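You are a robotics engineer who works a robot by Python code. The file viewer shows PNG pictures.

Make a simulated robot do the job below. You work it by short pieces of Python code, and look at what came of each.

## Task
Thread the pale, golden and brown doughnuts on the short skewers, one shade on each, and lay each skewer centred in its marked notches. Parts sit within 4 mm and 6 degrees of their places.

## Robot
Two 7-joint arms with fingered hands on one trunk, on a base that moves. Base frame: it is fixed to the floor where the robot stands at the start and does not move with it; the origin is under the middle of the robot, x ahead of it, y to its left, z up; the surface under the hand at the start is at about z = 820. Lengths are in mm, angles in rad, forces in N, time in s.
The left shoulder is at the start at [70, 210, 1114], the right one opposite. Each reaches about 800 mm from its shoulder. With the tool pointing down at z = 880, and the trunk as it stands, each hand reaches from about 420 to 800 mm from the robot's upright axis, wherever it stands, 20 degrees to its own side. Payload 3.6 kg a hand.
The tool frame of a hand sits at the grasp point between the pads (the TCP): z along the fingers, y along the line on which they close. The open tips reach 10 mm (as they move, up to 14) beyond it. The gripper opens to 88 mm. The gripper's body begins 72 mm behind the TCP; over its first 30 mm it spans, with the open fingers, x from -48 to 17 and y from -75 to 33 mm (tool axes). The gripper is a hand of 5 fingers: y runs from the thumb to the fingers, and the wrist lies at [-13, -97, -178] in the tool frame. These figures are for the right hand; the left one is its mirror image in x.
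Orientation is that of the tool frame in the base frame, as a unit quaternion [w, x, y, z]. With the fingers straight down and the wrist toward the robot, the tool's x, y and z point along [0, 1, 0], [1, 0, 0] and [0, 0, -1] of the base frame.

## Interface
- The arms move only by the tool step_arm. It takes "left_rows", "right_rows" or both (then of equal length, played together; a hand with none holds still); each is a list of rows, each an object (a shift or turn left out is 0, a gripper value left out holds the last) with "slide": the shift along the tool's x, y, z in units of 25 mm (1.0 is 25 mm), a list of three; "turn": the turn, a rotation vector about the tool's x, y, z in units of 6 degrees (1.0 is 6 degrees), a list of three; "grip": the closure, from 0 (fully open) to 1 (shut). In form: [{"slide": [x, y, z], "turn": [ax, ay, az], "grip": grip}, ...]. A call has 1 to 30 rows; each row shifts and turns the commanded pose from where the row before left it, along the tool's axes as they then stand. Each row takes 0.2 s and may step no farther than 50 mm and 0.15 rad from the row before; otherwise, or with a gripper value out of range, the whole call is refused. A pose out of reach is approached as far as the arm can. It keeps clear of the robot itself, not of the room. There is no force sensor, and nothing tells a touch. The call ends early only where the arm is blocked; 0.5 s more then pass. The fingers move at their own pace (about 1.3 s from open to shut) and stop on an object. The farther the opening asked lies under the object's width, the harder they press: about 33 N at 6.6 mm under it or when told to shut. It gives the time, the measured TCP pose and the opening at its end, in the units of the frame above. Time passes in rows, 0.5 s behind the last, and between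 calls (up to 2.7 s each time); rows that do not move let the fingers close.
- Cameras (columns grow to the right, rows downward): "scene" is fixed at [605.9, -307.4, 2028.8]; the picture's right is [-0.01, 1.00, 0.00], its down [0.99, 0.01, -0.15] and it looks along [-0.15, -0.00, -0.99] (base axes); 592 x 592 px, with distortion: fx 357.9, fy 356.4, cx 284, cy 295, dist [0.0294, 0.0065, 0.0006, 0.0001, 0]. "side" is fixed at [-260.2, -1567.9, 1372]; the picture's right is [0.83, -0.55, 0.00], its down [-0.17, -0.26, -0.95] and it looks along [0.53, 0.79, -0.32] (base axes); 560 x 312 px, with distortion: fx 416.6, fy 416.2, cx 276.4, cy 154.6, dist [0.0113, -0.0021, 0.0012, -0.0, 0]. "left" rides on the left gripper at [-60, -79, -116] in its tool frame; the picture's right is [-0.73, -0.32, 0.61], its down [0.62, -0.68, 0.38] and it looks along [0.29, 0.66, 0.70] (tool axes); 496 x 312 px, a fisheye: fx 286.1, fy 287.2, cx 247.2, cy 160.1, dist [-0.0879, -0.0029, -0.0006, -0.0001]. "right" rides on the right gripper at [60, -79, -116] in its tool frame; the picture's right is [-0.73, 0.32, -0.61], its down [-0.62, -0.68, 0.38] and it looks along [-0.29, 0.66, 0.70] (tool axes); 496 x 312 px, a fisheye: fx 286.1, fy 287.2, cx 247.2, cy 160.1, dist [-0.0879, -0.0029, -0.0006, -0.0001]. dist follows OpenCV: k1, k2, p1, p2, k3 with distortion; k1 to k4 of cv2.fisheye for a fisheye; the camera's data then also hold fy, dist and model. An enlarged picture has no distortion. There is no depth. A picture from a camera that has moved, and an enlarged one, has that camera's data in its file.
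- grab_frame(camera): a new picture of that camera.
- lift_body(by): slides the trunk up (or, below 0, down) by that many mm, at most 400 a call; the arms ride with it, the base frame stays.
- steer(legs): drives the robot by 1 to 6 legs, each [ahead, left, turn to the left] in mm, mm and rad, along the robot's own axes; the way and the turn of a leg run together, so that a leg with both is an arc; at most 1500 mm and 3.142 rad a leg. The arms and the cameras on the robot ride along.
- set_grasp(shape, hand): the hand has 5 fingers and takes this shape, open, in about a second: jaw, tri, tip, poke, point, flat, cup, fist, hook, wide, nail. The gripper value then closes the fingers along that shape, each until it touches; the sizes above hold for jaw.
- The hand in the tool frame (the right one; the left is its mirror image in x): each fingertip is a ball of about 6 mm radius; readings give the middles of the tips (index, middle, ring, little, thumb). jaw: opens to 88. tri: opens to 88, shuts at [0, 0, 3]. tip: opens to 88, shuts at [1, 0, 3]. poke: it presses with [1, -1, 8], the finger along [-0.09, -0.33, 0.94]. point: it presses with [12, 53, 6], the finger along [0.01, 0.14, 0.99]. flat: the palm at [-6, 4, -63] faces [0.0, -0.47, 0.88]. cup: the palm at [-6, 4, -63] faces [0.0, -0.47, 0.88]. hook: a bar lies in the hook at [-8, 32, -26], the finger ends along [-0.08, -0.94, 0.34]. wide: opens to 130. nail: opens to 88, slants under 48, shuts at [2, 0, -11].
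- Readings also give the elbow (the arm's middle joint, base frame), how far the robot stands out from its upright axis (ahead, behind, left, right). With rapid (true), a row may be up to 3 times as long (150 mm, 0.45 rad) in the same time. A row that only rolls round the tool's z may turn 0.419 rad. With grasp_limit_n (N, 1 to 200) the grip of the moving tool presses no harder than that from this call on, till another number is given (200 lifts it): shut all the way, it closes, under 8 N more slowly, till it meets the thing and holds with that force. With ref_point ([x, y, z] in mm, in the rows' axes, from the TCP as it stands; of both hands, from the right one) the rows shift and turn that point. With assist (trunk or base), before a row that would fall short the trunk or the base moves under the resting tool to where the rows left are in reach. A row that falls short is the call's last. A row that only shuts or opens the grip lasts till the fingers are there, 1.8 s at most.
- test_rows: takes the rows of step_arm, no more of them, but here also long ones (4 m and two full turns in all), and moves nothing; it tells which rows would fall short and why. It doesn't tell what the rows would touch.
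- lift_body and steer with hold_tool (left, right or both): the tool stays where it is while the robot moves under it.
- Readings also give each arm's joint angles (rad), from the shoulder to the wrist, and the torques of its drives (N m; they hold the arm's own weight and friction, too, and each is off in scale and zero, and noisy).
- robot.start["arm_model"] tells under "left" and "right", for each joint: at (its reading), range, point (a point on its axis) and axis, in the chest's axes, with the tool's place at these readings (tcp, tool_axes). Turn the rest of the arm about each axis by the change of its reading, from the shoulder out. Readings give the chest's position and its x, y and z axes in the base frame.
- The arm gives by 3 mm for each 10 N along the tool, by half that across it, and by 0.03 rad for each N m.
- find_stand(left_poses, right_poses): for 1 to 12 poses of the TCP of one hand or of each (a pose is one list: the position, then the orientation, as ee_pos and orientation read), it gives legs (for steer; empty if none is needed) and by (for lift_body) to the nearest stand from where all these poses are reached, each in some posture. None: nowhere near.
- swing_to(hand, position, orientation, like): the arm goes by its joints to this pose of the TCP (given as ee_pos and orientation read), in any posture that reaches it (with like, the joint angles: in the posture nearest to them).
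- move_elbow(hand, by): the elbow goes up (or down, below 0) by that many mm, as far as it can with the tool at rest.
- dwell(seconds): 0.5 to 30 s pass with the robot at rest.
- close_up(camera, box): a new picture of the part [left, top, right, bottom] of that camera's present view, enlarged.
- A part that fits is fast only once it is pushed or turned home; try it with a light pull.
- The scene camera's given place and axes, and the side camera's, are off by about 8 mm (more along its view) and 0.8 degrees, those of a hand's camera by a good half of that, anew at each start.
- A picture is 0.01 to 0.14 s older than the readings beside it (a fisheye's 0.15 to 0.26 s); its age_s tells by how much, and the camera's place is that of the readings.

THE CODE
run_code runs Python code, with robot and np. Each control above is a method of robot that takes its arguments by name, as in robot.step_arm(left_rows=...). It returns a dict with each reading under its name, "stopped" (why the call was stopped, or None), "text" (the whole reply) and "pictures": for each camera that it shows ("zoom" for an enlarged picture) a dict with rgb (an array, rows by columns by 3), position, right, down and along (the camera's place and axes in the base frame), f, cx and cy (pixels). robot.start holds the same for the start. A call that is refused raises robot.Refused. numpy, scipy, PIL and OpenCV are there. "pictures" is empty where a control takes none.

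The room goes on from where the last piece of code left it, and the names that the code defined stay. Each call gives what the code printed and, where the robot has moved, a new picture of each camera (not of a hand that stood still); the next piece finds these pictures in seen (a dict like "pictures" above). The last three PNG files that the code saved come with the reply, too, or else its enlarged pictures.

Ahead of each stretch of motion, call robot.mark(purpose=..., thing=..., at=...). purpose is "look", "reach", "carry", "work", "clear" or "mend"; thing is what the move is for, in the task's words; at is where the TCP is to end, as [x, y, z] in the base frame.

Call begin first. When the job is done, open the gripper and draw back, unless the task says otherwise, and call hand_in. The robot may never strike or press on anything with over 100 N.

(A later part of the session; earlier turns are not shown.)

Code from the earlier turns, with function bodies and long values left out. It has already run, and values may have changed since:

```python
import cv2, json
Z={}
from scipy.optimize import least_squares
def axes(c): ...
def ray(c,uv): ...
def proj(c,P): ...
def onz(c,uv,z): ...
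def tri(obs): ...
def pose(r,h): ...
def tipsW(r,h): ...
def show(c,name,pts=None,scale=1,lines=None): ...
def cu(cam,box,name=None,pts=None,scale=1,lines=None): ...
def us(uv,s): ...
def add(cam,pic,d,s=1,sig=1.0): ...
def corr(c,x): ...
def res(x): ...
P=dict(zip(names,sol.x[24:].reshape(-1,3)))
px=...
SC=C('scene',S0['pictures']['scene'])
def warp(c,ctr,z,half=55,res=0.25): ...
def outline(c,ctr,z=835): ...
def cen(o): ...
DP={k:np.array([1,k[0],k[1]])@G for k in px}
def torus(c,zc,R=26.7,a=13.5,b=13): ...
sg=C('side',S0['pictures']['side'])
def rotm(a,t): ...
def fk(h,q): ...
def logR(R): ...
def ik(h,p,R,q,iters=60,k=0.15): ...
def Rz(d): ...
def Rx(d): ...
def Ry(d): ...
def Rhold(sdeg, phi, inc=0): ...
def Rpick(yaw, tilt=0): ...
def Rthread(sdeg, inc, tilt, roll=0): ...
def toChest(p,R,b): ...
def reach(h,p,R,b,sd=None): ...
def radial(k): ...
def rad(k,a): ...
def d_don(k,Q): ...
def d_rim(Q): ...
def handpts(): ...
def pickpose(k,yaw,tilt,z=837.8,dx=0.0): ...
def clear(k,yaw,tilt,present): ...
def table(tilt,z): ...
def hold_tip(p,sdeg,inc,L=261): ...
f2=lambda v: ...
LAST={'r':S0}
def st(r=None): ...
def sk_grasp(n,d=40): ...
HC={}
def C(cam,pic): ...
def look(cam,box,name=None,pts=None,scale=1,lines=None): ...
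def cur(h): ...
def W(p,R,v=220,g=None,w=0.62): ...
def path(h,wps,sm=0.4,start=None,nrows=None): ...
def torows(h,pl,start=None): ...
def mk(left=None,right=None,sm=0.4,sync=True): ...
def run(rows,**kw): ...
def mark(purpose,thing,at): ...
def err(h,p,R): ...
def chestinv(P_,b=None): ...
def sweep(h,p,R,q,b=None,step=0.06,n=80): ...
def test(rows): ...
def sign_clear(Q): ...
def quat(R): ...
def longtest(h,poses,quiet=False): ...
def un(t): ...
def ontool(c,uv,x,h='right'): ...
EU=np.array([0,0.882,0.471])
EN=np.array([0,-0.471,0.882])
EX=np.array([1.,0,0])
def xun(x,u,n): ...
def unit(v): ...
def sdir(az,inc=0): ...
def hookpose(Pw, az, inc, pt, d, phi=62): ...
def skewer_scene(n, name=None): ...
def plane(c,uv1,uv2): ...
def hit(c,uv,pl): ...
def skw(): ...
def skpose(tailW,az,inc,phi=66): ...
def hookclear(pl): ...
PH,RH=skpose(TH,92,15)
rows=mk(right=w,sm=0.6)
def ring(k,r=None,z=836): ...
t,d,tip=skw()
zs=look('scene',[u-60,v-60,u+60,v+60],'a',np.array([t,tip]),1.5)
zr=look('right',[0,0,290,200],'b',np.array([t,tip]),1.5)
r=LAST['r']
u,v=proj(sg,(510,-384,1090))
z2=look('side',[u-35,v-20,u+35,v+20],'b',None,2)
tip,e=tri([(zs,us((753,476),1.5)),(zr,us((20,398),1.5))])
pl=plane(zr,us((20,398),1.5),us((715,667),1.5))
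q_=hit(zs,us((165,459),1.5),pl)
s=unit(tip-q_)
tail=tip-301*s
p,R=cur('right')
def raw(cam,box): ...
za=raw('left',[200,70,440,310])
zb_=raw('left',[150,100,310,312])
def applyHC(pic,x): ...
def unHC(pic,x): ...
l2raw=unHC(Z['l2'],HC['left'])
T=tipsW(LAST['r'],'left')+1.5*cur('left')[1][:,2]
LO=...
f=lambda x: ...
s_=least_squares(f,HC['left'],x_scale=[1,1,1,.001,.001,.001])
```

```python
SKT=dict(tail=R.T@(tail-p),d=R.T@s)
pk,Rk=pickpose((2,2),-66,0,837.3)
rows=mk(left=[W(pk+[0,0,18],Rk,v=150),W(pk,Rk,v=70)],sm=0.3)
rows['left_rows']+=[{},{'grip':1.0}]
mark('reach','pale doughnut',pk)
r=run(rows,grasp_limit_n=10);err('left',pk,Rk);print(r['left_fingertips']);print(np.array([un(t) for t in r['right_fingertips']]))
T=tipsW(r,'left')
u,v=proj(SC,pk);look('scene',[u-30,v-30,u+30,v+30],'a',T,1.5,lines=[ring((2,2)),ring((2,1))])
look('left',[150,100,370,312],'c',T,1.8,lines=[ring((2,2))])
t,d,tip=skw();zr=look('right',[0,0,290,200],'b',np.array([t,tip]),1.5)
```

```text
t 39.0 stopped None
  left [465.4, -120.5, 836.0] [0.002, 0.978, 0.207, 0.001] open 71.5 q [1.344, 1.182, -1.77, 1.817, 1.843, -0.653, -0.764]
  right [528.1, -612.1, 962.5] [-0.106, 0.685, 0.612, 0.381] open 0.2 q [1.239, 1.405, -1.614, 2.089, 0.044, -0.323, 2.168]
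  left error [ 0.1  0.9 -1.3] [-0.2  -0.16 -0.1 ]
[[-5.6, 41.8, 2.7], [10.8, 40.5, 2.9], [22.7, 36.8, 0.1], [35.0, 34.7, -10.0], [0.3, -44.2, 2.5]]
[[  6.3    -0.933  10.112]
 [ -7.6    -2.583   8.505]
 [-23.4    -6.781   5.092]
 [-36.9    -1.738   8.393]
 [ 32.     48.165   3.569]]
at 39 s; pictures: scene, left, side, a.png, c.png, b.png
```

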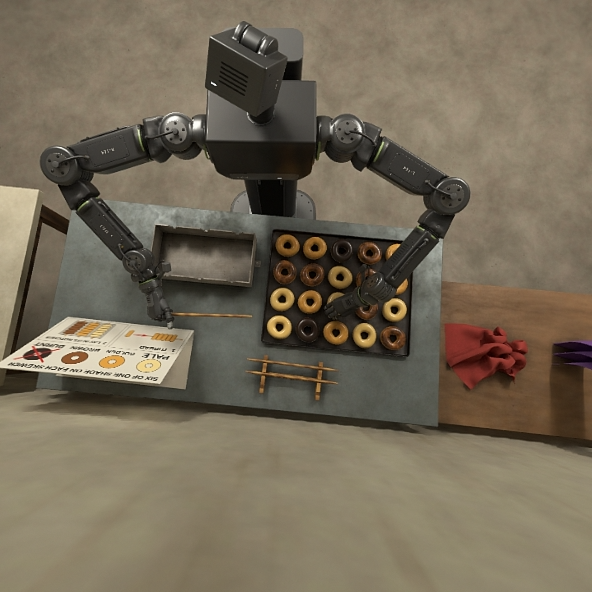

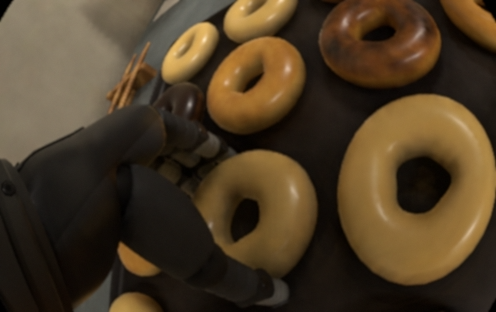

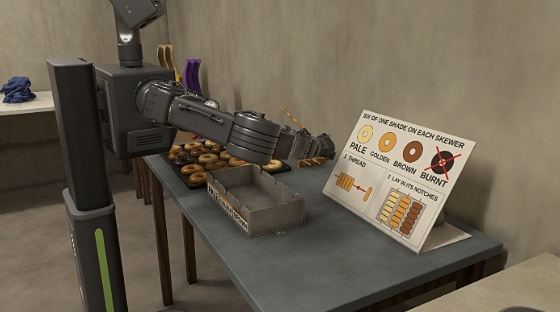

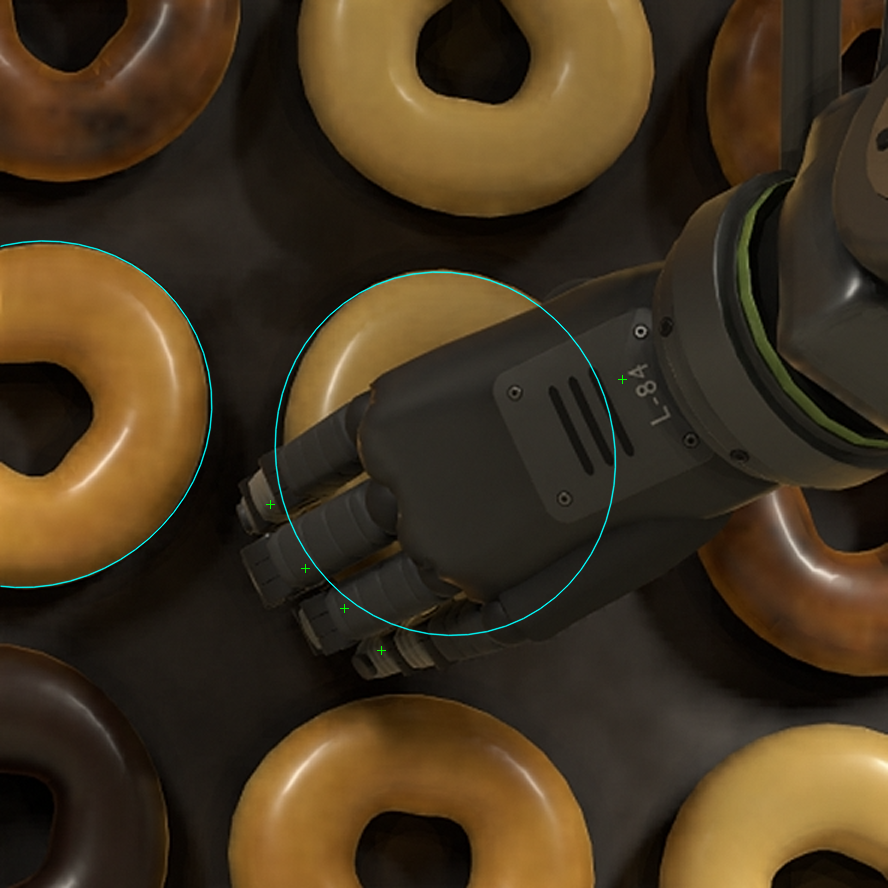

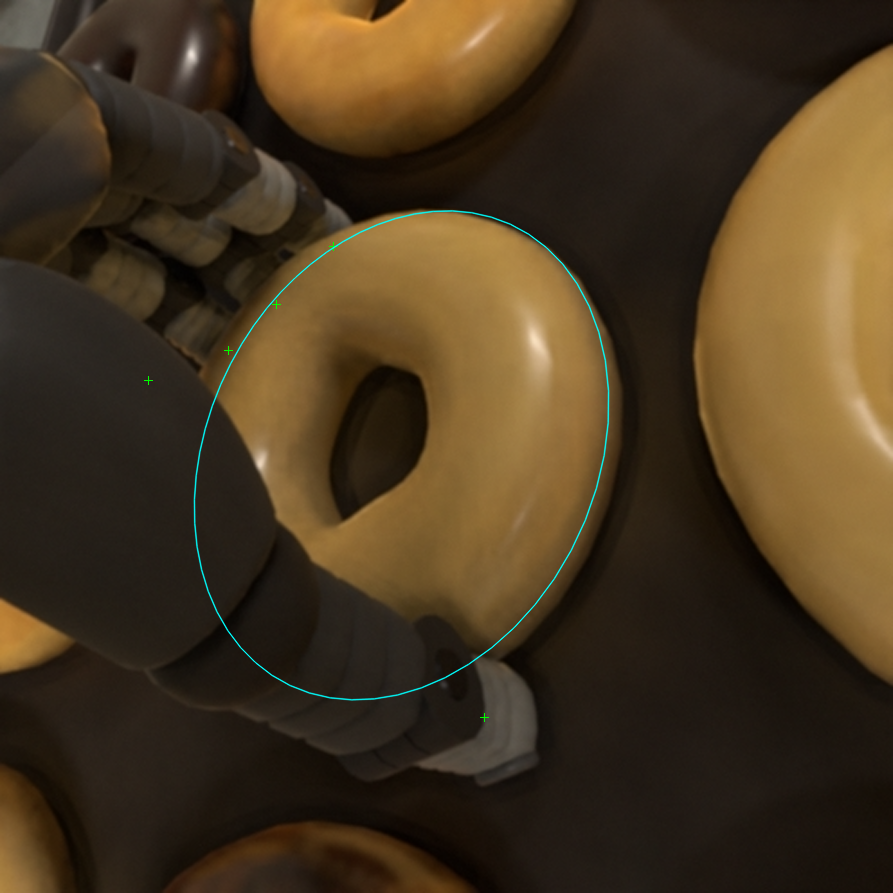

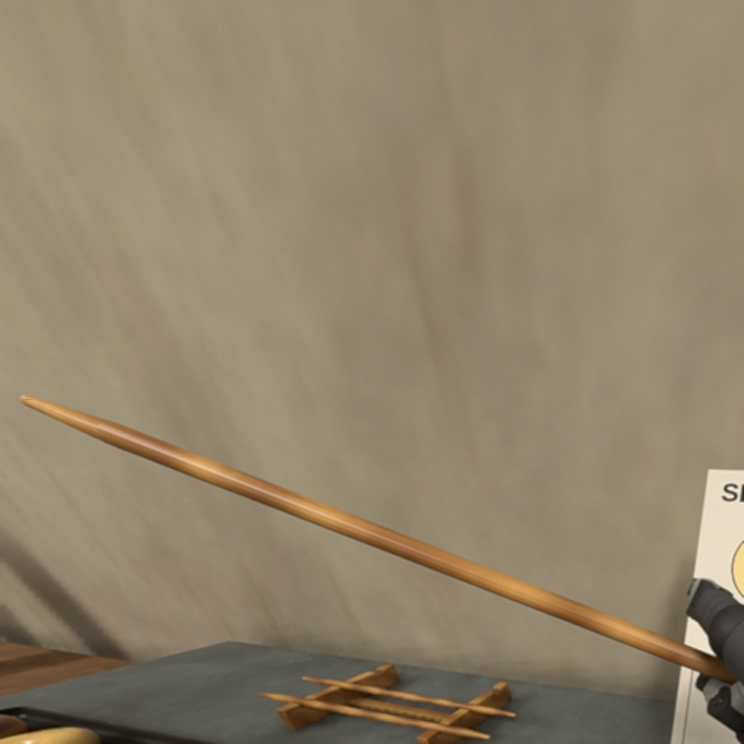

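```python
def thread_pose(dist,tilt=0,roll=15,drop=0,dc=(0,-1,0.5)):
    # left TCP pose with the doughnut's centre dist mm before the tip (below 0: on the skewer), hanging drop mm under its axis
    t,d,tip=skw();az=np.degrees(np.arctan2(d[1],d[0]));inc=np.degrees(np.arcsin(d[2]))
    R=Rthread(az,inc,tilt,roll);dn=unit(np.array([0,0,-1.])+d*d[2])
    return tip+d*dist+dn*drop-R@np.array(dc,float),R
pa,Ra=thread_pose(70);pb,Rb=thread_pose(26)
w=[W(pk+[0,0,45],Rk,v=160),W(pa,Ra,v=230,w=0.7),W(pb,Rb,v=120)]
rows=mk(left=w)
if test(rows):
    mark('carry','pale doughnut',thread_pose(-45)[0])
    r=run(rows,grasp_limit_n=10);err('left',pb,Rb);print(r['left_fingertips'],r['left_elbow'])
    t,d,tip=skw();T=np.r_[tipsW(r,'left'),[tip]]
    u,v=proj(SC,tip);zs=look('scene',[u-30,v-30,u+30,v+30],'a',T,1.5)
    zl=look('left',[150,100,370,312],'c',T,1.8)
    zr=look('right',[0,0,290,200],'b',T,1.5)
```

```text
16 rows: {'every row is in reach': ''}
t 43.4 stopped None
  left [531.6, -363.9, 1086.2] [0.463, 0.651, 0.474, -0.371] open 70.6 q [1.538, 0.871, -1.721, 1.957, 2.463, 0.122, 0.215]
  right [528.0, -612.3, 962.4] [-0.106, 0.685, 0.612, 0.381] open 0.2 q [1.248, 1.408, -1.618, 2.093, 0.056, -0.323, 2.157]
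  left error [ 1.5 -1.1  0.1] [ 0.25 -0.24  0.14]
[[-5.6, 41.8, 2.7], [8.8, 41.0, 2.9], [22.7, 36.8, 0.1], [36.1, 35.6, -9.4], [-0.6, -41.8, 3.0]] [290.5, 66.9, 1149.9]
at 43 s; pictures: scene, left, side, a.png, c.png, b.png
```

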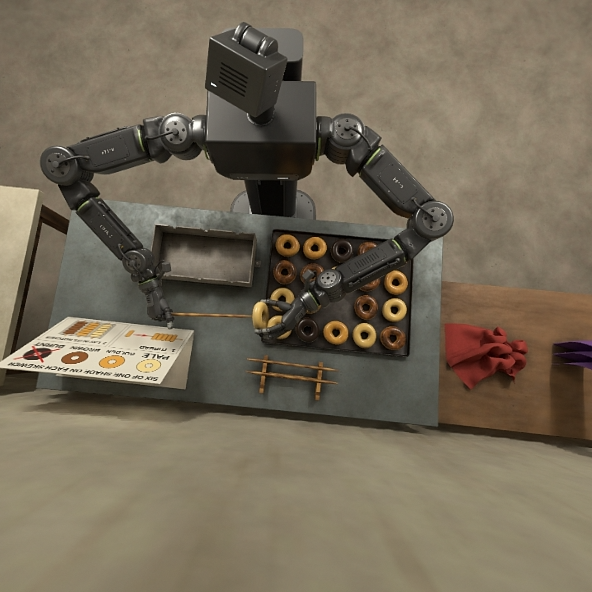

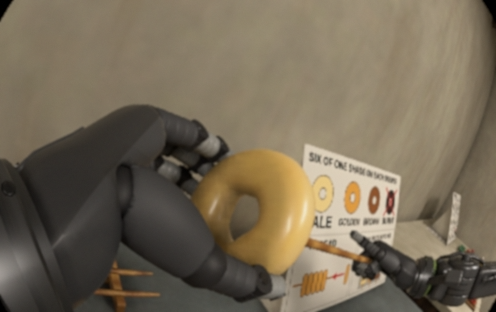

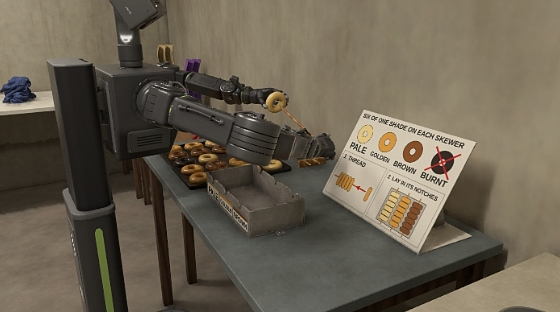

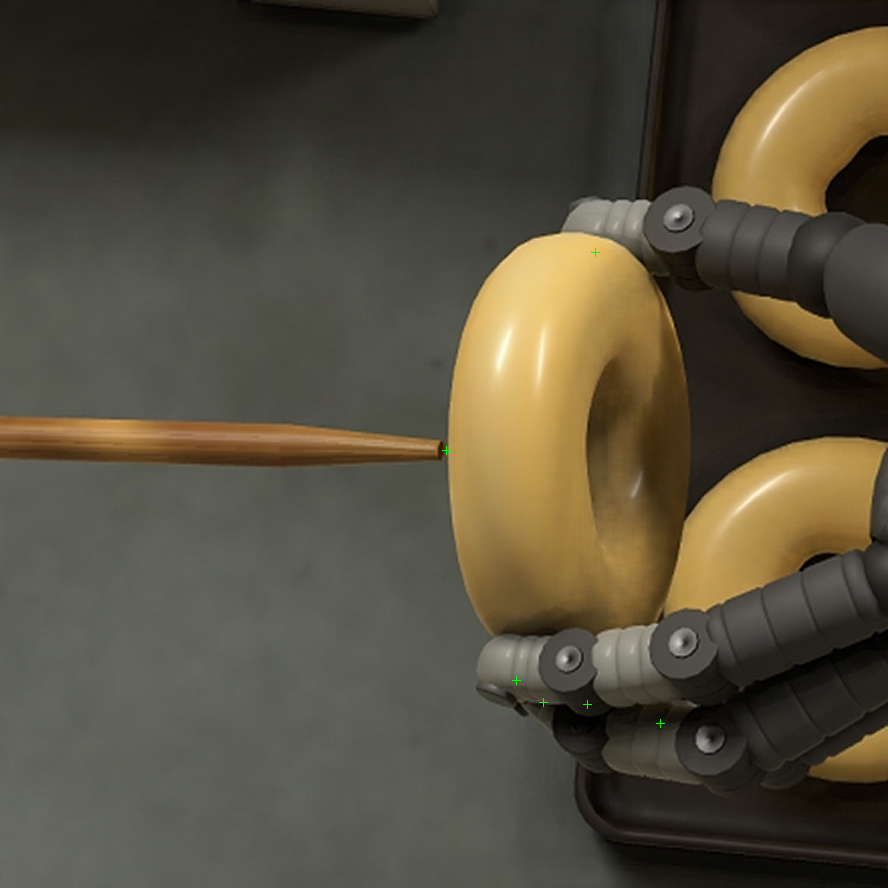

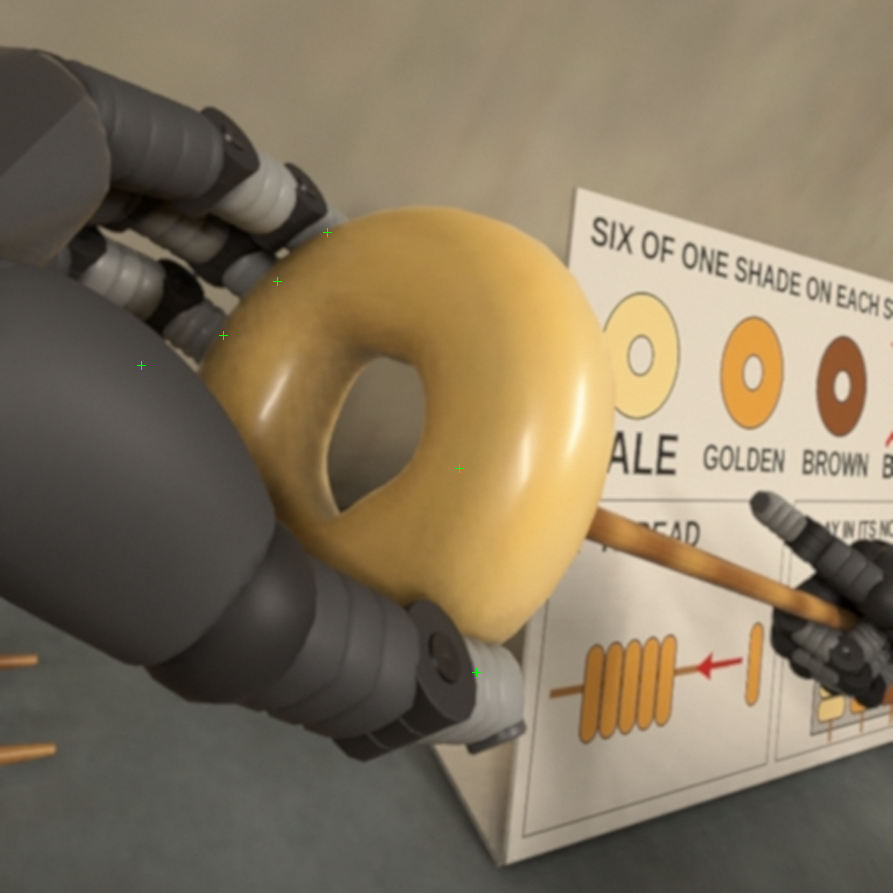

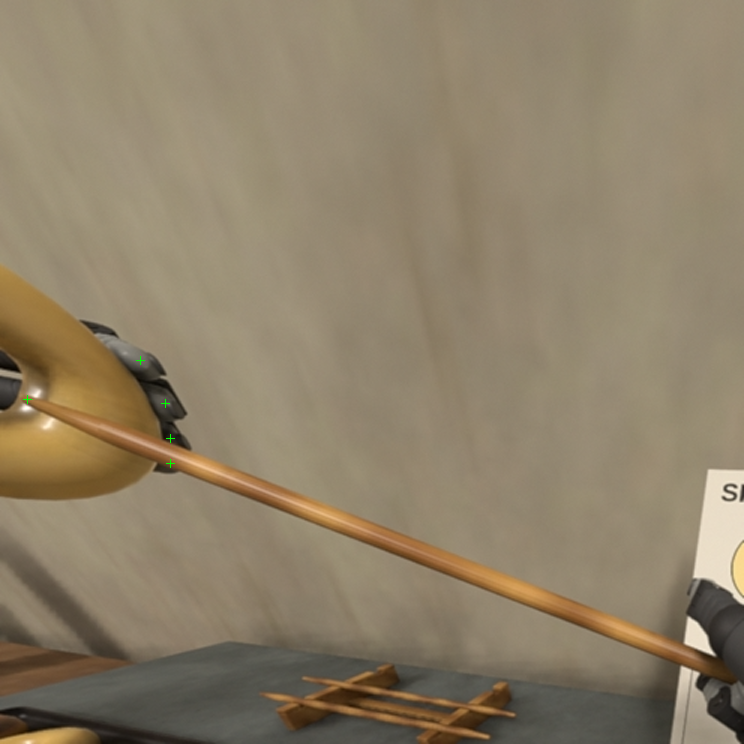

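```python
p1,R1=thread_pose(-12,drop=1);p2,R2=thread_pose(-45,drop=6)
rows=mk(left=[W(p1,R1,v=100),W(p2,R2,v=100)],sm=0.3);rows['left_rows']+=[{},{'grip':0.0}]
if test(rows):
    r=run(rows,grasp_limit_n=10);err('left',p2,R2);print(np.array([un(t) for t in r['right_fingertips']]))
    t,d,tip=skw();T=np.r_[tipsW(r,'left'),[tip]]
    u,v=proj(SC,tip);zs=look('scene',[u-35,v-30,u+25,v+30],'a',T,1.5)
    zl=look('left',[150,100,370,312],'c',T,1.8)
    zr=look('right',[0,0,290,200],'b',T,1.5)
```

```text
8 rows: {'every row is in reach': ''}
t 49.9 stopped None
  left [524.3, -427.4, 1058.3] [0.46, 0.649, 0.476, -0.375] open 81.0 q [1.56, 0.67, -1.831, 1.913, 2.519, 0.305, 0.187]
  right [528.0, -612.4, 962.3] [-0.105, 0.685, 0.613, 0.379] open 0.2 q [1.248, 1.408, -1.618, 2.093, 0.056, -0.325, 2.155]
  left error [-2.4  1.7 -1.2] [0.23 0.41 0.06]
[[  6.3    -0.933  10.112]
 [ -7.6    -2.583   8.505]
 [-23.1    -7.128   3.807]
 [-36.3    -5.561   3.988]
 [ 32.8    48.735   4.848]]
at 51 s; pictures: scene, left, side, a.png, c.png, b.png
```

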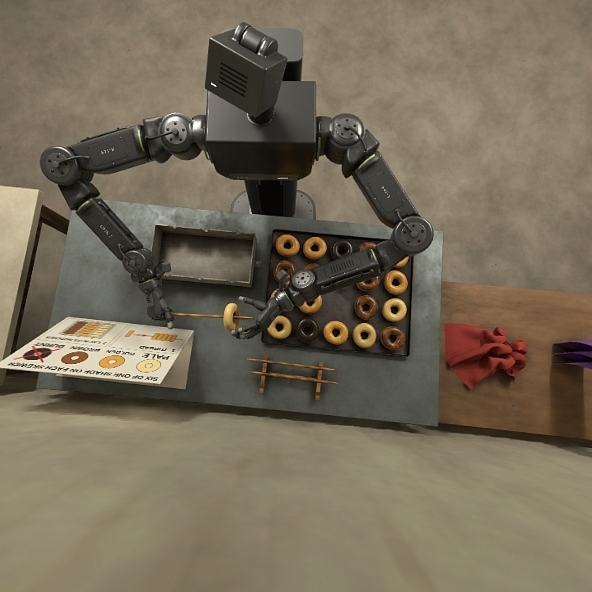

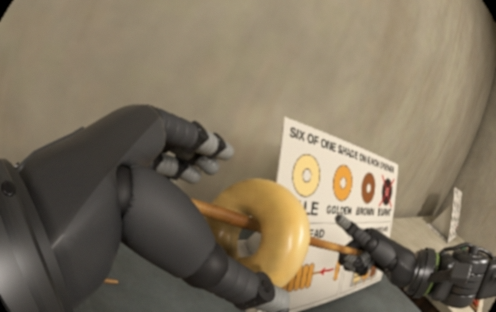

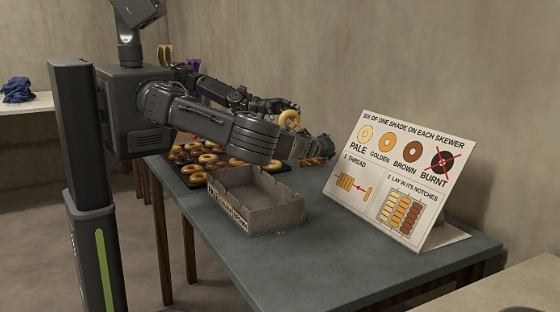

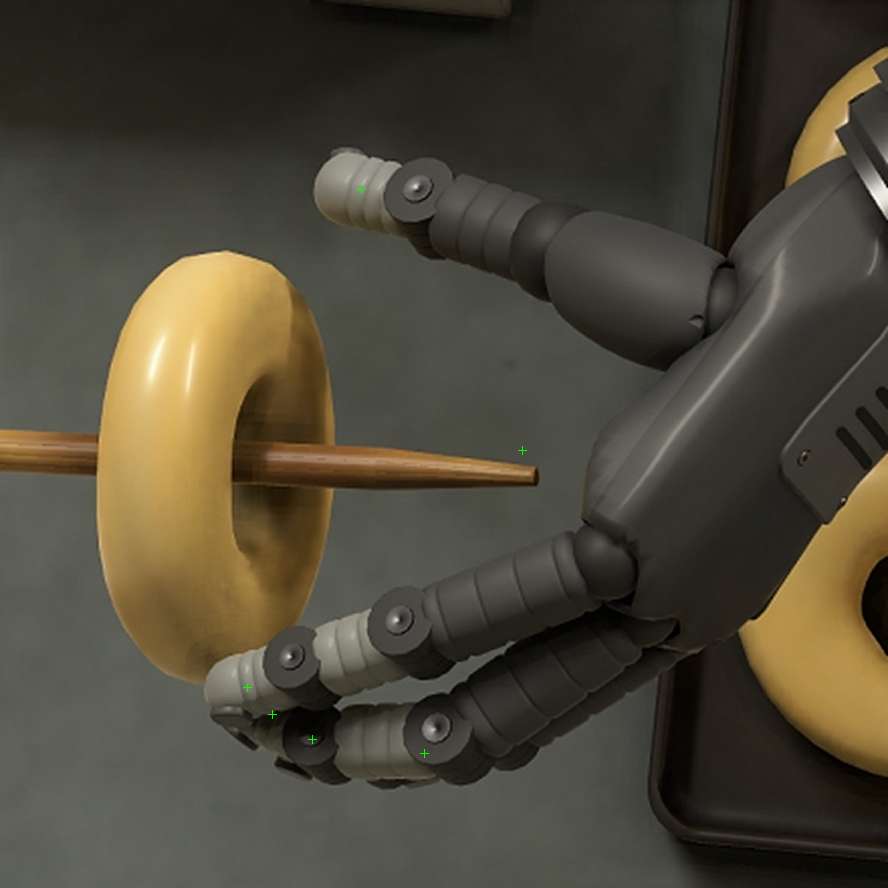

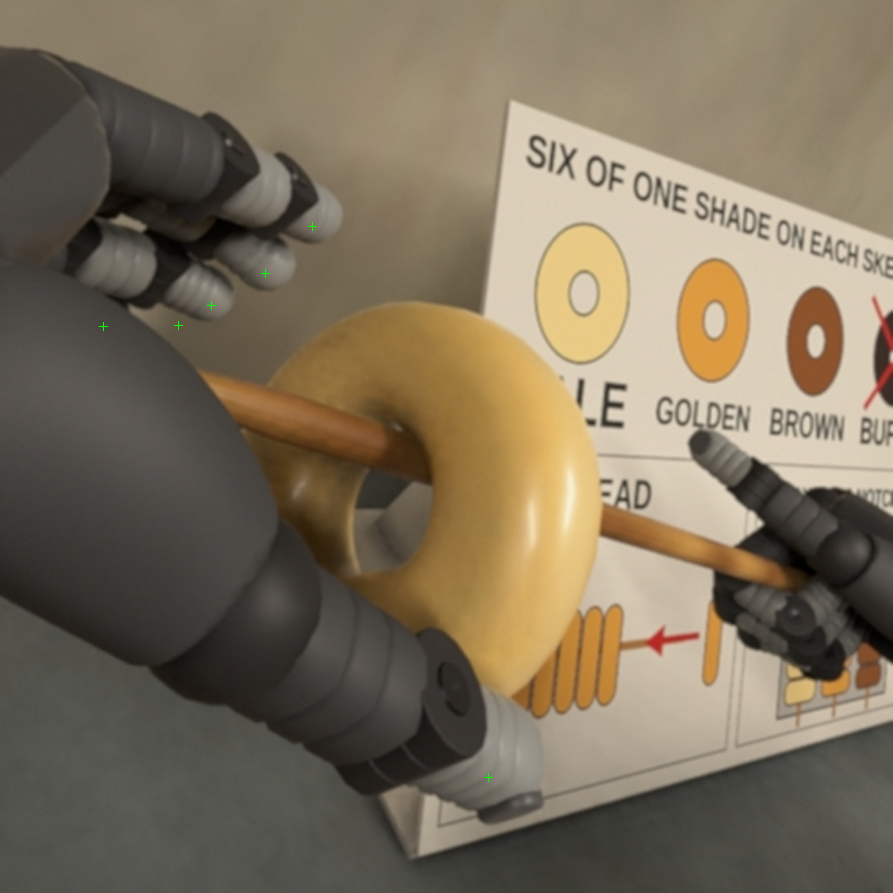

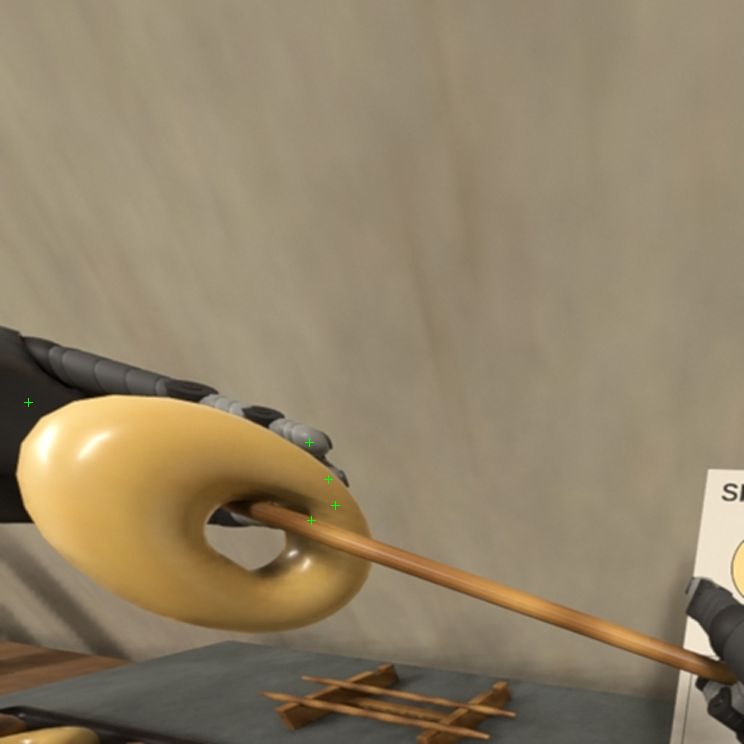

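```python
from scipy.ndimage import map_coordinates,gaussian_filter1d
def wood(c):
    f=c['rgb'].astype(float);return (f[...,0]-f[...,2])/(f[...,0]+f[...,2]+10)
def band(c,t,d,ss,rng=14,thr=0.29):
    # centres of the skewer's band in picture c at distances ss along it
    Wd=wood(c);out=[]
    for s_ in ss:
        X=t+d*s_;n=unit(np.cross(d,X-c['position']));off=np.arange(-rng,rng,0.1)
        uv=proj(c,X+off[:,None]*n)
        if uv.min()<1 or uv[:,0].max()>Wd.shape[1]-2 or uv[:,1].max()>Wd.shape[0]-2: continue
        v=map_coordinates(Wd,[uv[:,1],uv[:,0]],order=1)>thr
        v=cv2.morphologyEx(v.astype(np.uint8)[None],cv2.MORPH_CLOSE,np.ones((1,25)))[0]>0
        e=np.diff(np.r_[0,v,0].astype(int));a=np.where(e==1)[0];b=np.where(e==-1)[0]
        seg=[(i,j) for i,j in zip(a,b) if 55<j-i<105 and i>0 and j<len(v)]
        if seg:
            i,j=min(seg,key=lambda q:abs(q[0]+q[1]-len(v)));out.append(uv[(i+j)//2])
    return np.array(out)
def fitplane(c,uv):
    r_=ray(c,uv);keep=np.ones(len(r_),bool)
    for _ in range(3):
        n=np.linalg.svd(r_[keep])[2][-1];e=np.abs(r_@n);keep=e<=max(2.5*np.median(e),1e-4)
    return n,n@c['position']
def meas(smax=200,smin=72,name=True,rng=14,rbox=[0,0,290,200]):
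    t,d,tip=skw()
    u,v=proj(SC,t+175*d);zs=look('scene',[u-58,v-58,u+58,v+58])
    zr=look('right',rbox)
    ur=band(zr,t,d,np.arange(smin,smax,3),rng);pr=fitplane(zr,ur)
    us_=band(zs,t,d,np.r_[np.arange(smin+5,smax,3)],rng);ps=fitplane(zs,us_)
    def line(ps):
        d2=unit(np.cross(pr[0],ps[0]));d2*=np.sign(d2@d)
        return np.linalg.solve(np.array([pr[0],ps[0],d2]),[pr[1],ps[1],d2@t]),d2
    t2,d2=line(ps)
    # walk out to the tip in the scene picture
    Wd=wood(zs);n=unit(np.cross(d2,tip-zs['position']));ss=np.arange(270,325,0.25);off=np.arange(-7,7,0.2)
    Q=(t2+ss[:,None,None]*d2+off[None,:,None]*n);uv=proj(zs,Q.reshape(-1,3))
    M=(map_coordinates(Wd,[uv[:,1],uv[:,0]],order=1)>0.27).reshape(len(ss),len(off));w_=M.sum(1)
    ok=np.where((w_>3)&(w_<45))[0];tipok=False
    if len(ok):
        runs=np.split(ok,np.where(np.diff(ok)>2)[0]+1);runs=[q for q in runs if len(q)>20 and q[-1]<len(ss)-2 and w_[q[-1]+2]<=3]
        if runs:
            q=runs[0];i=q[-1];lat=np.mean([off[M[j]].mean() for j in q[-20:-4]])
            tuv=proj(zs,t2+ss[i]*d2+lat*n);tipok=True
            us2=np.r_[us_,np.tile(tuv,(6,1))];r_=ray(zs,us2);nn=np.linalg.svd(r_)[2][-1];ps=(nn,nn@zs['position']);t2,d2=line(ps)
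            tp=hit(zs,tuv,pr);t2=t2+d2*((tp-t2)@d2-301)
    p,R=cur('right');old=tip;SKT.update(tail=R.T@(t2-p),d=R.T@d2);t,d,tip=skw()
    print('skewer: n',len(ur),len(us_),'tipseen',tipok,'tip',tip.round(1),'moved',(tip-old).round(1),'az/inc',np.degrees(np.arctan2(d[1],d[0])).round(1),np.degrees(np.arcsin(d[2])).round(1),'tail',un(SKT['tail']).round(1),'dir',(np.c_[EX,EU,EN].T@SKT['d']).round(3))
    if name:
        show(zs,'a',np.array([t+d*s_ for s_ in(70,80,150,221,231,301)]),1.5);show(zr,'b',np.array([t+d*s_ for s_ in(80,110,150,221,301)]),1.2)
    return zs,zr
zs,zr=meas(200)
```

```text
skewer: n 36 41 tipseen True tip [ 531.5 -385.8 1065.6] moved [  3.8   1.9 -11.3] az/inc 86.3 14.4 tail [-29.8   4.1  -4.4] dir [0.893 0.136 0.428]
at 53 s; pictures: a.png, b.png
```

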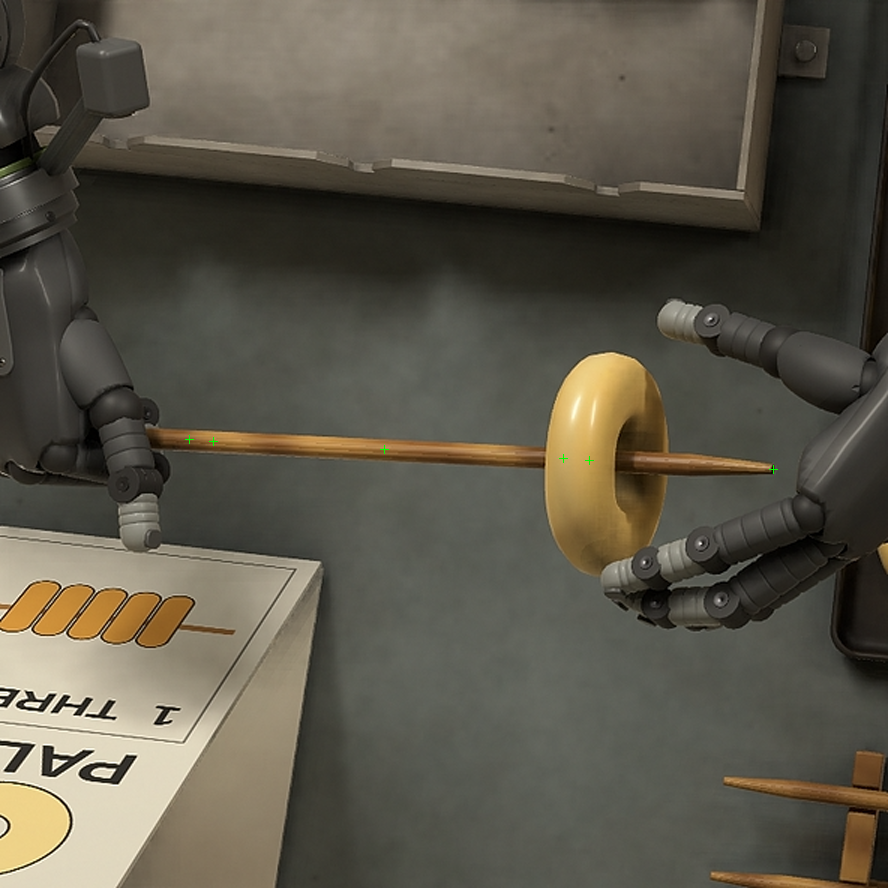

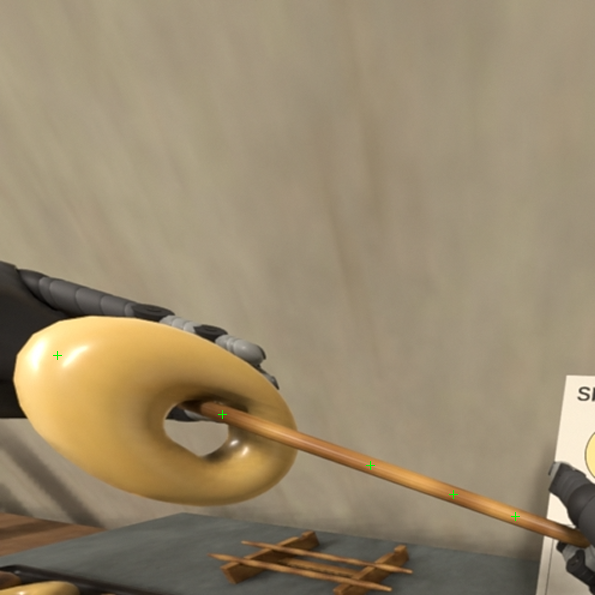

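```python
PRESENT=set(px)-{(2,2)}
HOLD={}
def fetch(k,yaw,tilt=0,z=837.8,thing='pale doughnut',retreat=True,right=None,shift=0,go=True):
    pk,Rk=pickpose(k,yaw,tilt,z);pk=pk+shift*Rz(yaw)[:,0]
    w=[]
    if retreat:
        t,d,tip=skw();p,R=cur('left');w.append(W(p+d*((tip-p)@d+28),R,v=170))
    w+=[W(pk+[0,0,62],Rk,v=230,w=0.7),W(pk+[0,0,20],Rk,v=150),W(pk,Rk,v=75)]
    rows=mk(left=w,right=right)
    print('clearance own/others/rim',np.round(clear(k,yaw,tilt,PRESENT),1))
    for h in rows: rows[h]+=[{},{'grip':1.0} if h=='left_rows' else {}]
    if not test(rows) or not go: return None
    mark('reach',thing,pk)
    r=run(rows,grasp_limit_n=10) if right is None else run(rows)
    err('left',pk,Rk);print(' tips',r['left_fingertips']);print(' right tips',np.array([un(t) for t in r['right_fingertips']]).round(1).tolist())
    p,R=cur('left');HOLD.update(k=k,tilt=tilt,dc=R.T@(np.r_[DP[k],836]-p),R=R,p=p);PRESENT.discard(k);print(' dc',HOLD['dc'])
    return r
def leftview(name='c'):
    return look('left',[150,100,370,312],name,None,1.3)
r=fetch((1,2),-48)
if r: zs,zr=meas(200);leftview()
```

```text
clearance own/others/rim [  4.   19.2 103.9]
19 rows: {'every row is in reach': ''}
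t 59.9 stopped None
  left [373.2, -114.2, 836.8] [0.004, 0.934, 0.358, 0.0] open 69.3 q [1.688, 1.442, -2.272, 2.248, 1.119, -0.464, 0.108]
  right [527.9, -612.0, 962.4] [-0.105, 0.685, 0.613, 0.379] open 0.2 q [1.243, 1.405, -1.616, 2.091, 0.045, -0.323, 2.164]
  left error [ 1.7 -1.2 -1. ] [-0.43 -0.16 -0.06]
 tips [[-5.2, 41.9, 2.8], [8.9, 40.9, 3.3], [23.3, 36.8, 0.3], [36.4, 39.6, -12.6], [0.3, -41.9, 3.2]]
 right tips [[6.3, -0.9, 10.1], [-7.6, -2.6, 8.5], [-23.1, -7.1, 3.8], [-36.6, -8.6, 2.8], [32.8, 48.7, 4.8]]
 dc [-0.441 -2.084  0.786]
skewer: n 38 41 tipseen True tip [ 532.  -385.1 1065.6] moved [ 0.6  0.3 -0.1] az/inc 86.2 14.3 tail [-29.5   4.1  -4.4] dir [0.893 0.138 0.429]
at 60 s; pictures: scene, left, side, a.png, b.png, c.png
```

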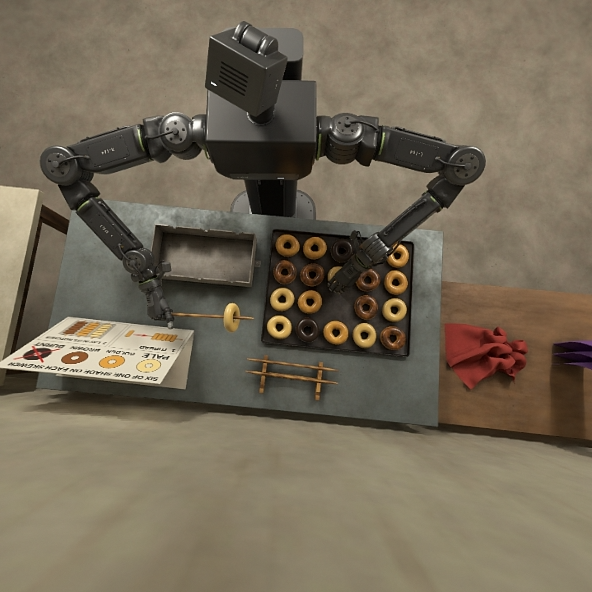

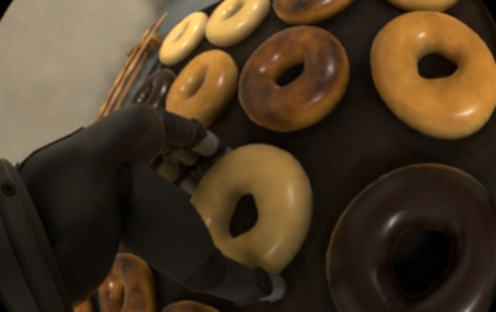

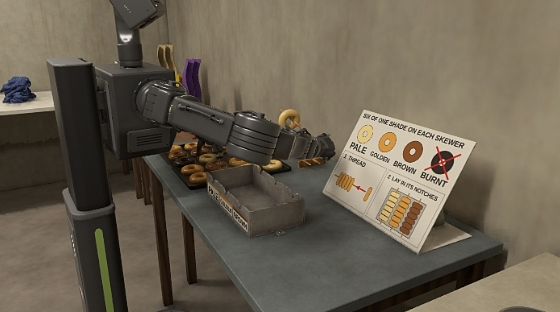

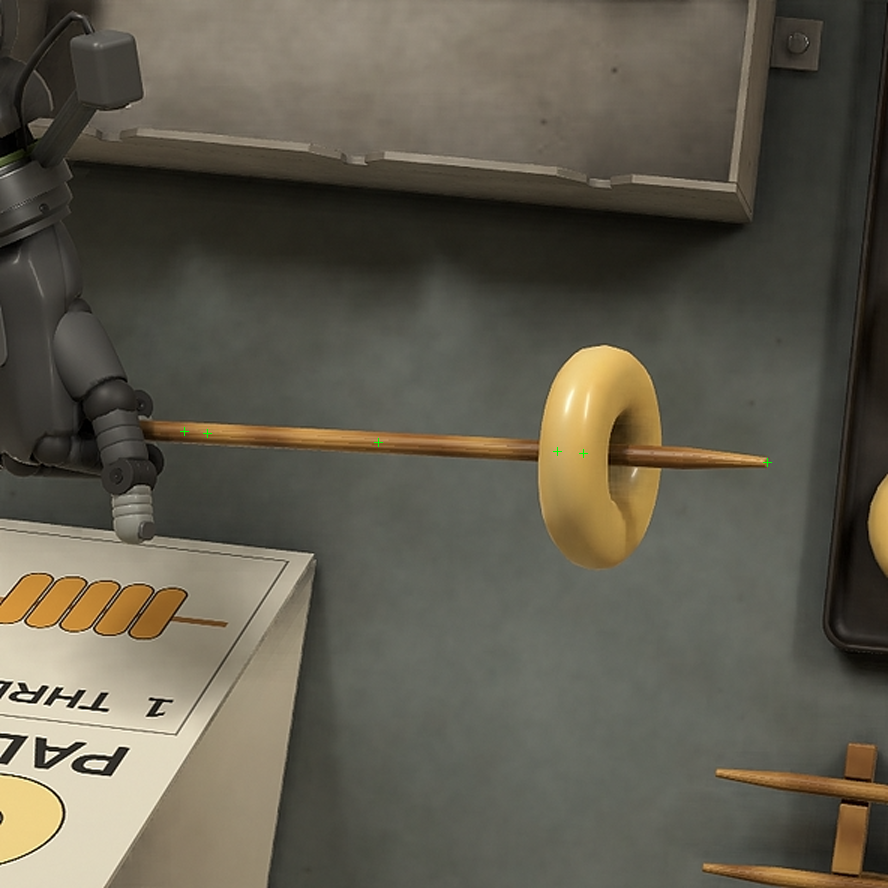

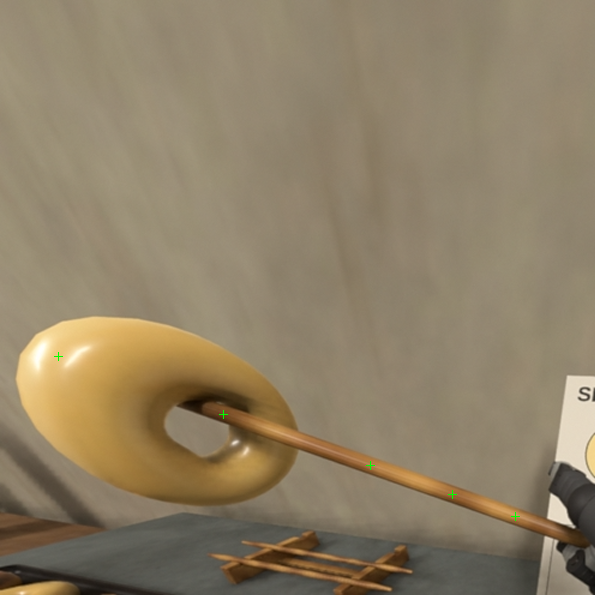

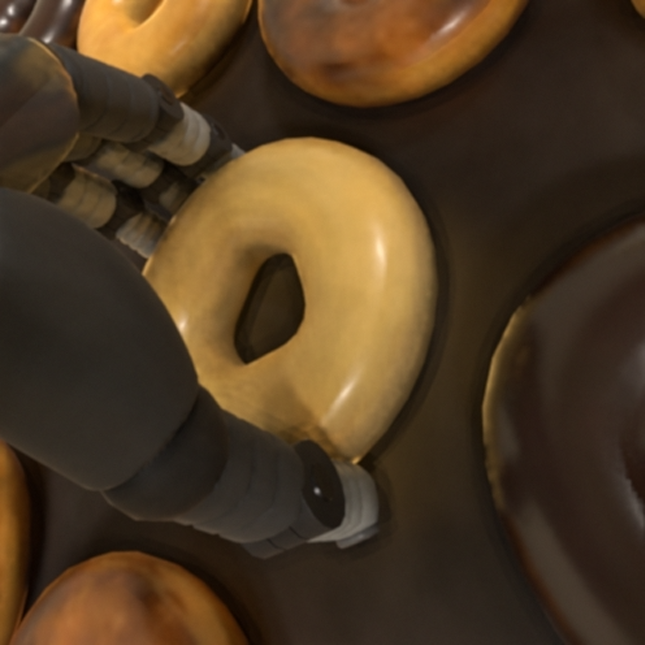

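```python
def deliver(depth=48,roll=15,thing='pale doughnut',drop=5,via=None,release=True,rel=0):
    dc=np.array([HOLD['dc'][0],0,HOLD['dc'][2]]);tl=HOLD['tilt']+rel
    p,R=cur('left');tp=lambda dist,dr=0:thread_pose(dist,tl,roll,dr,dc)
    w=[W(p+[0,0,42],R,v=160)]
    if via is not None: w.append(via)
    w+=[W(*tp(72),v=230,w=0.7),W(*tp(20),v=130),W(*tp(-12,1),v=85),W(*tp(-depth,drop),v=85)]
    rows=mk(left=w)
    if release: rows['left_rows']+=[{},{'grip':0.0}]
    if len(rows['left_rows'])>30: print('too long',len(rows['left_rows']));return None
    if not test(rows): return None
    mark('carry',thing,tp(-depth,drop)[0])
    r=run(rows,grasp_limit_n=10);err('left',*tp(-depth,drop));print(' right tips',np.array([un(t) for t in r['right_fingertips']]).round(1).tolist())
    return r
r=deliver()
if r: zs,zr=meas(175,rng=18);leftview()
```

```text
22 rows: {'every row is in reach': ''}
t 65.6 stopped None
  left [530.5, -432.8, 1048.4] [0.474, 0.641, 0.461, -0.39] open 86.9 q [1.346, 0.667, -1.635, 1.854, 2.47, 0.22, 0.106]
  right [528.0, -612.4, 962.1] [-0.105, 0.685, 0.613, 0.379] open 0.2 q [1.237, 1.405, -1.614, 2.089, 0.035, -0.325, 2.173]
  left error [ 1.3 -2.9  0.1] [-0.01  0.17  0.13]
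 right tips [[6.3, -0.9, 10.1], [-7.6, -2.6, 8.5], [-23.1, -7.1, 3.8], [-36.6, -8.6, 2.8], [32.8, 48.7, 4.8]]
skewer: n 35 33 tipseen True tip [ 535.1 -384.5 1059. ] moved [ 3.   1.1 -6.2] az/inc 85.6 13.0 tail [-29.4   3.8  -5. ] dir [0.881 0.15  0.448]
at 66 s; pictures: scene, left, side, a.png, b.png, c.png
```

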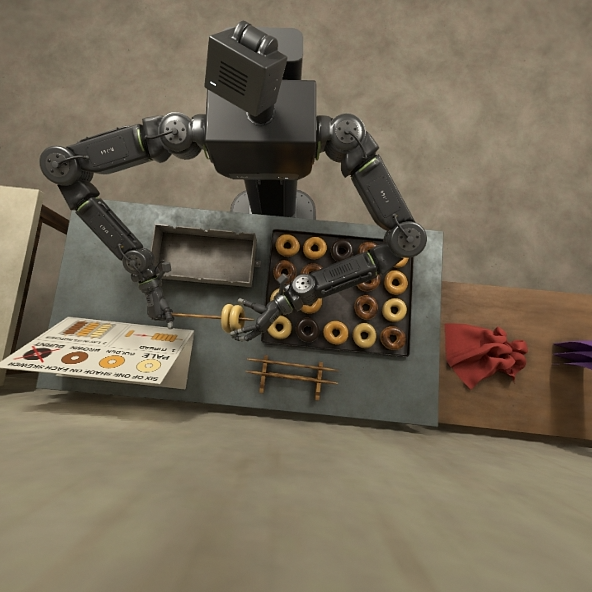

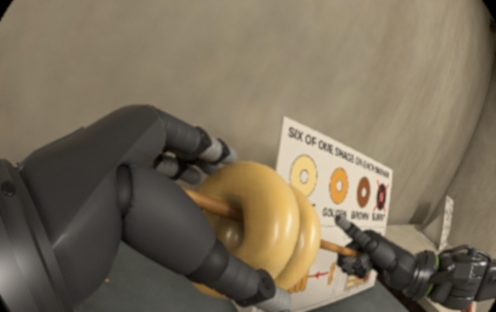

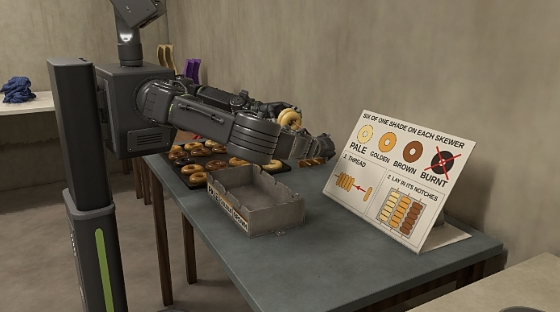

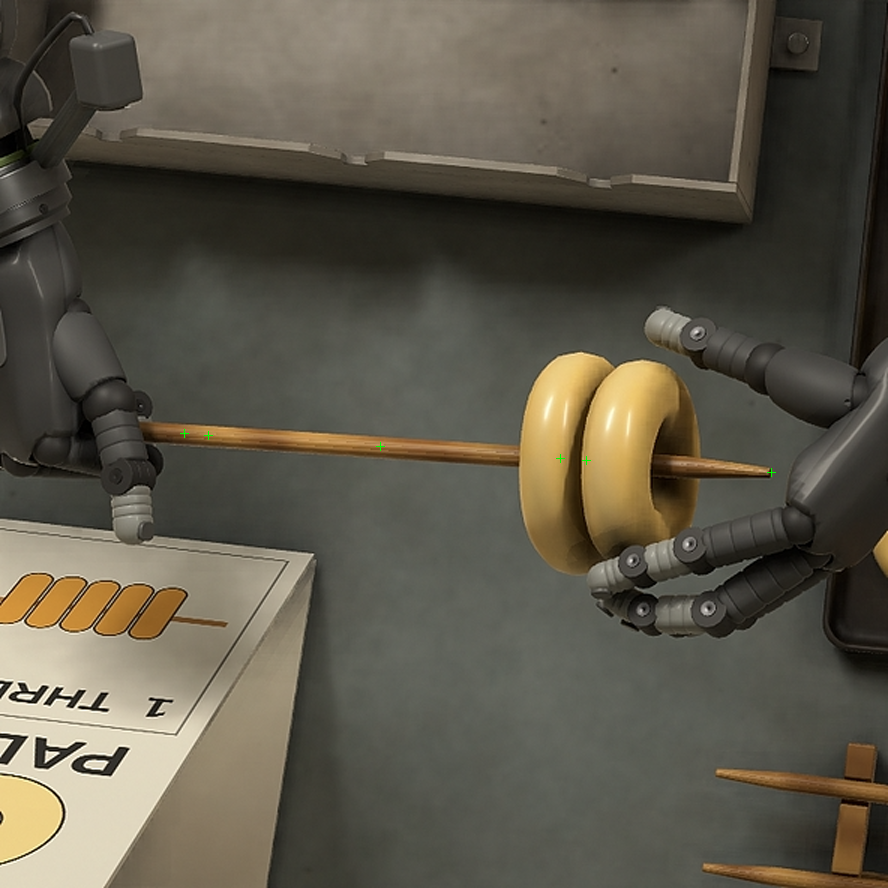

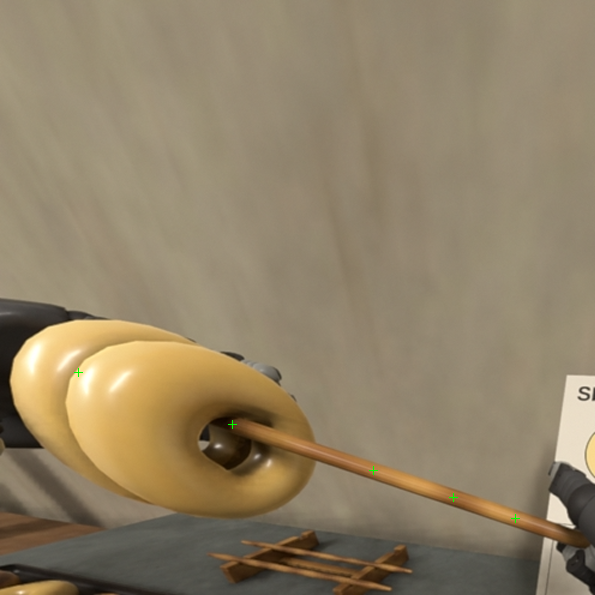

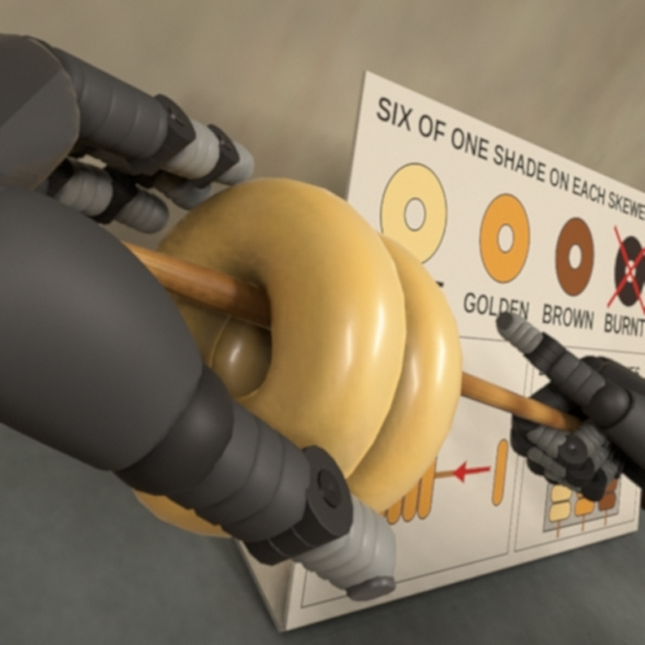

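```python
r=fetch((2,4),-62)
if r: zs,zr=meas(170);leftview()
```

```text
clearance own/others/rim [1.5 4.8 5. ]
20 rows: {'every row is in reach': ''}
t 71.0 stopped None
  left [482.5, 69.0, 839.4] [0.001, 0.97, 0.243, 0.002] open 75.0 q [0.906, 1.285, -1.176, 1.314, 2.115, -1.04, -1.337]
  right [527.8, -611.9, 962.1] [-0.105, 0.685, 0.613, 0.379] open 0.2 q [1.248, 1.407, -1.62, 2.093, 0.054, -0.325, 2.157]
  left error [0.2 2.4 1.6] [-0.06 -0.25  0.13]
 tips [[-4.6, 43.5, 4.2], [9.4, 42.4, 2.0], [23.1, 38.4, -0.4], [35.1, 36.5, -11.0], [-0.5, -40.1, 2.0]]
 right tips [[6.3, -0.9, 10.1], [-7.6, -2.6, 8.5], [-23.1, -7.1, 3.8], [-36.6, -8.6, 2.8], [32.8, 48.7, 4.8]]
 dc [-1.308  2.025  3.401]
skewer: n 33 31 tipseen True tip [ 535.8 -383.8 1059.2] moved [1.  0.2 0.1] az/inc 85.3 13.0 tail [-29.1   3.6  -4.8] dir [0.881 0.154 0.447]
at 71 s; pictures: scene, left, side, a.png, b.png, c.png
```

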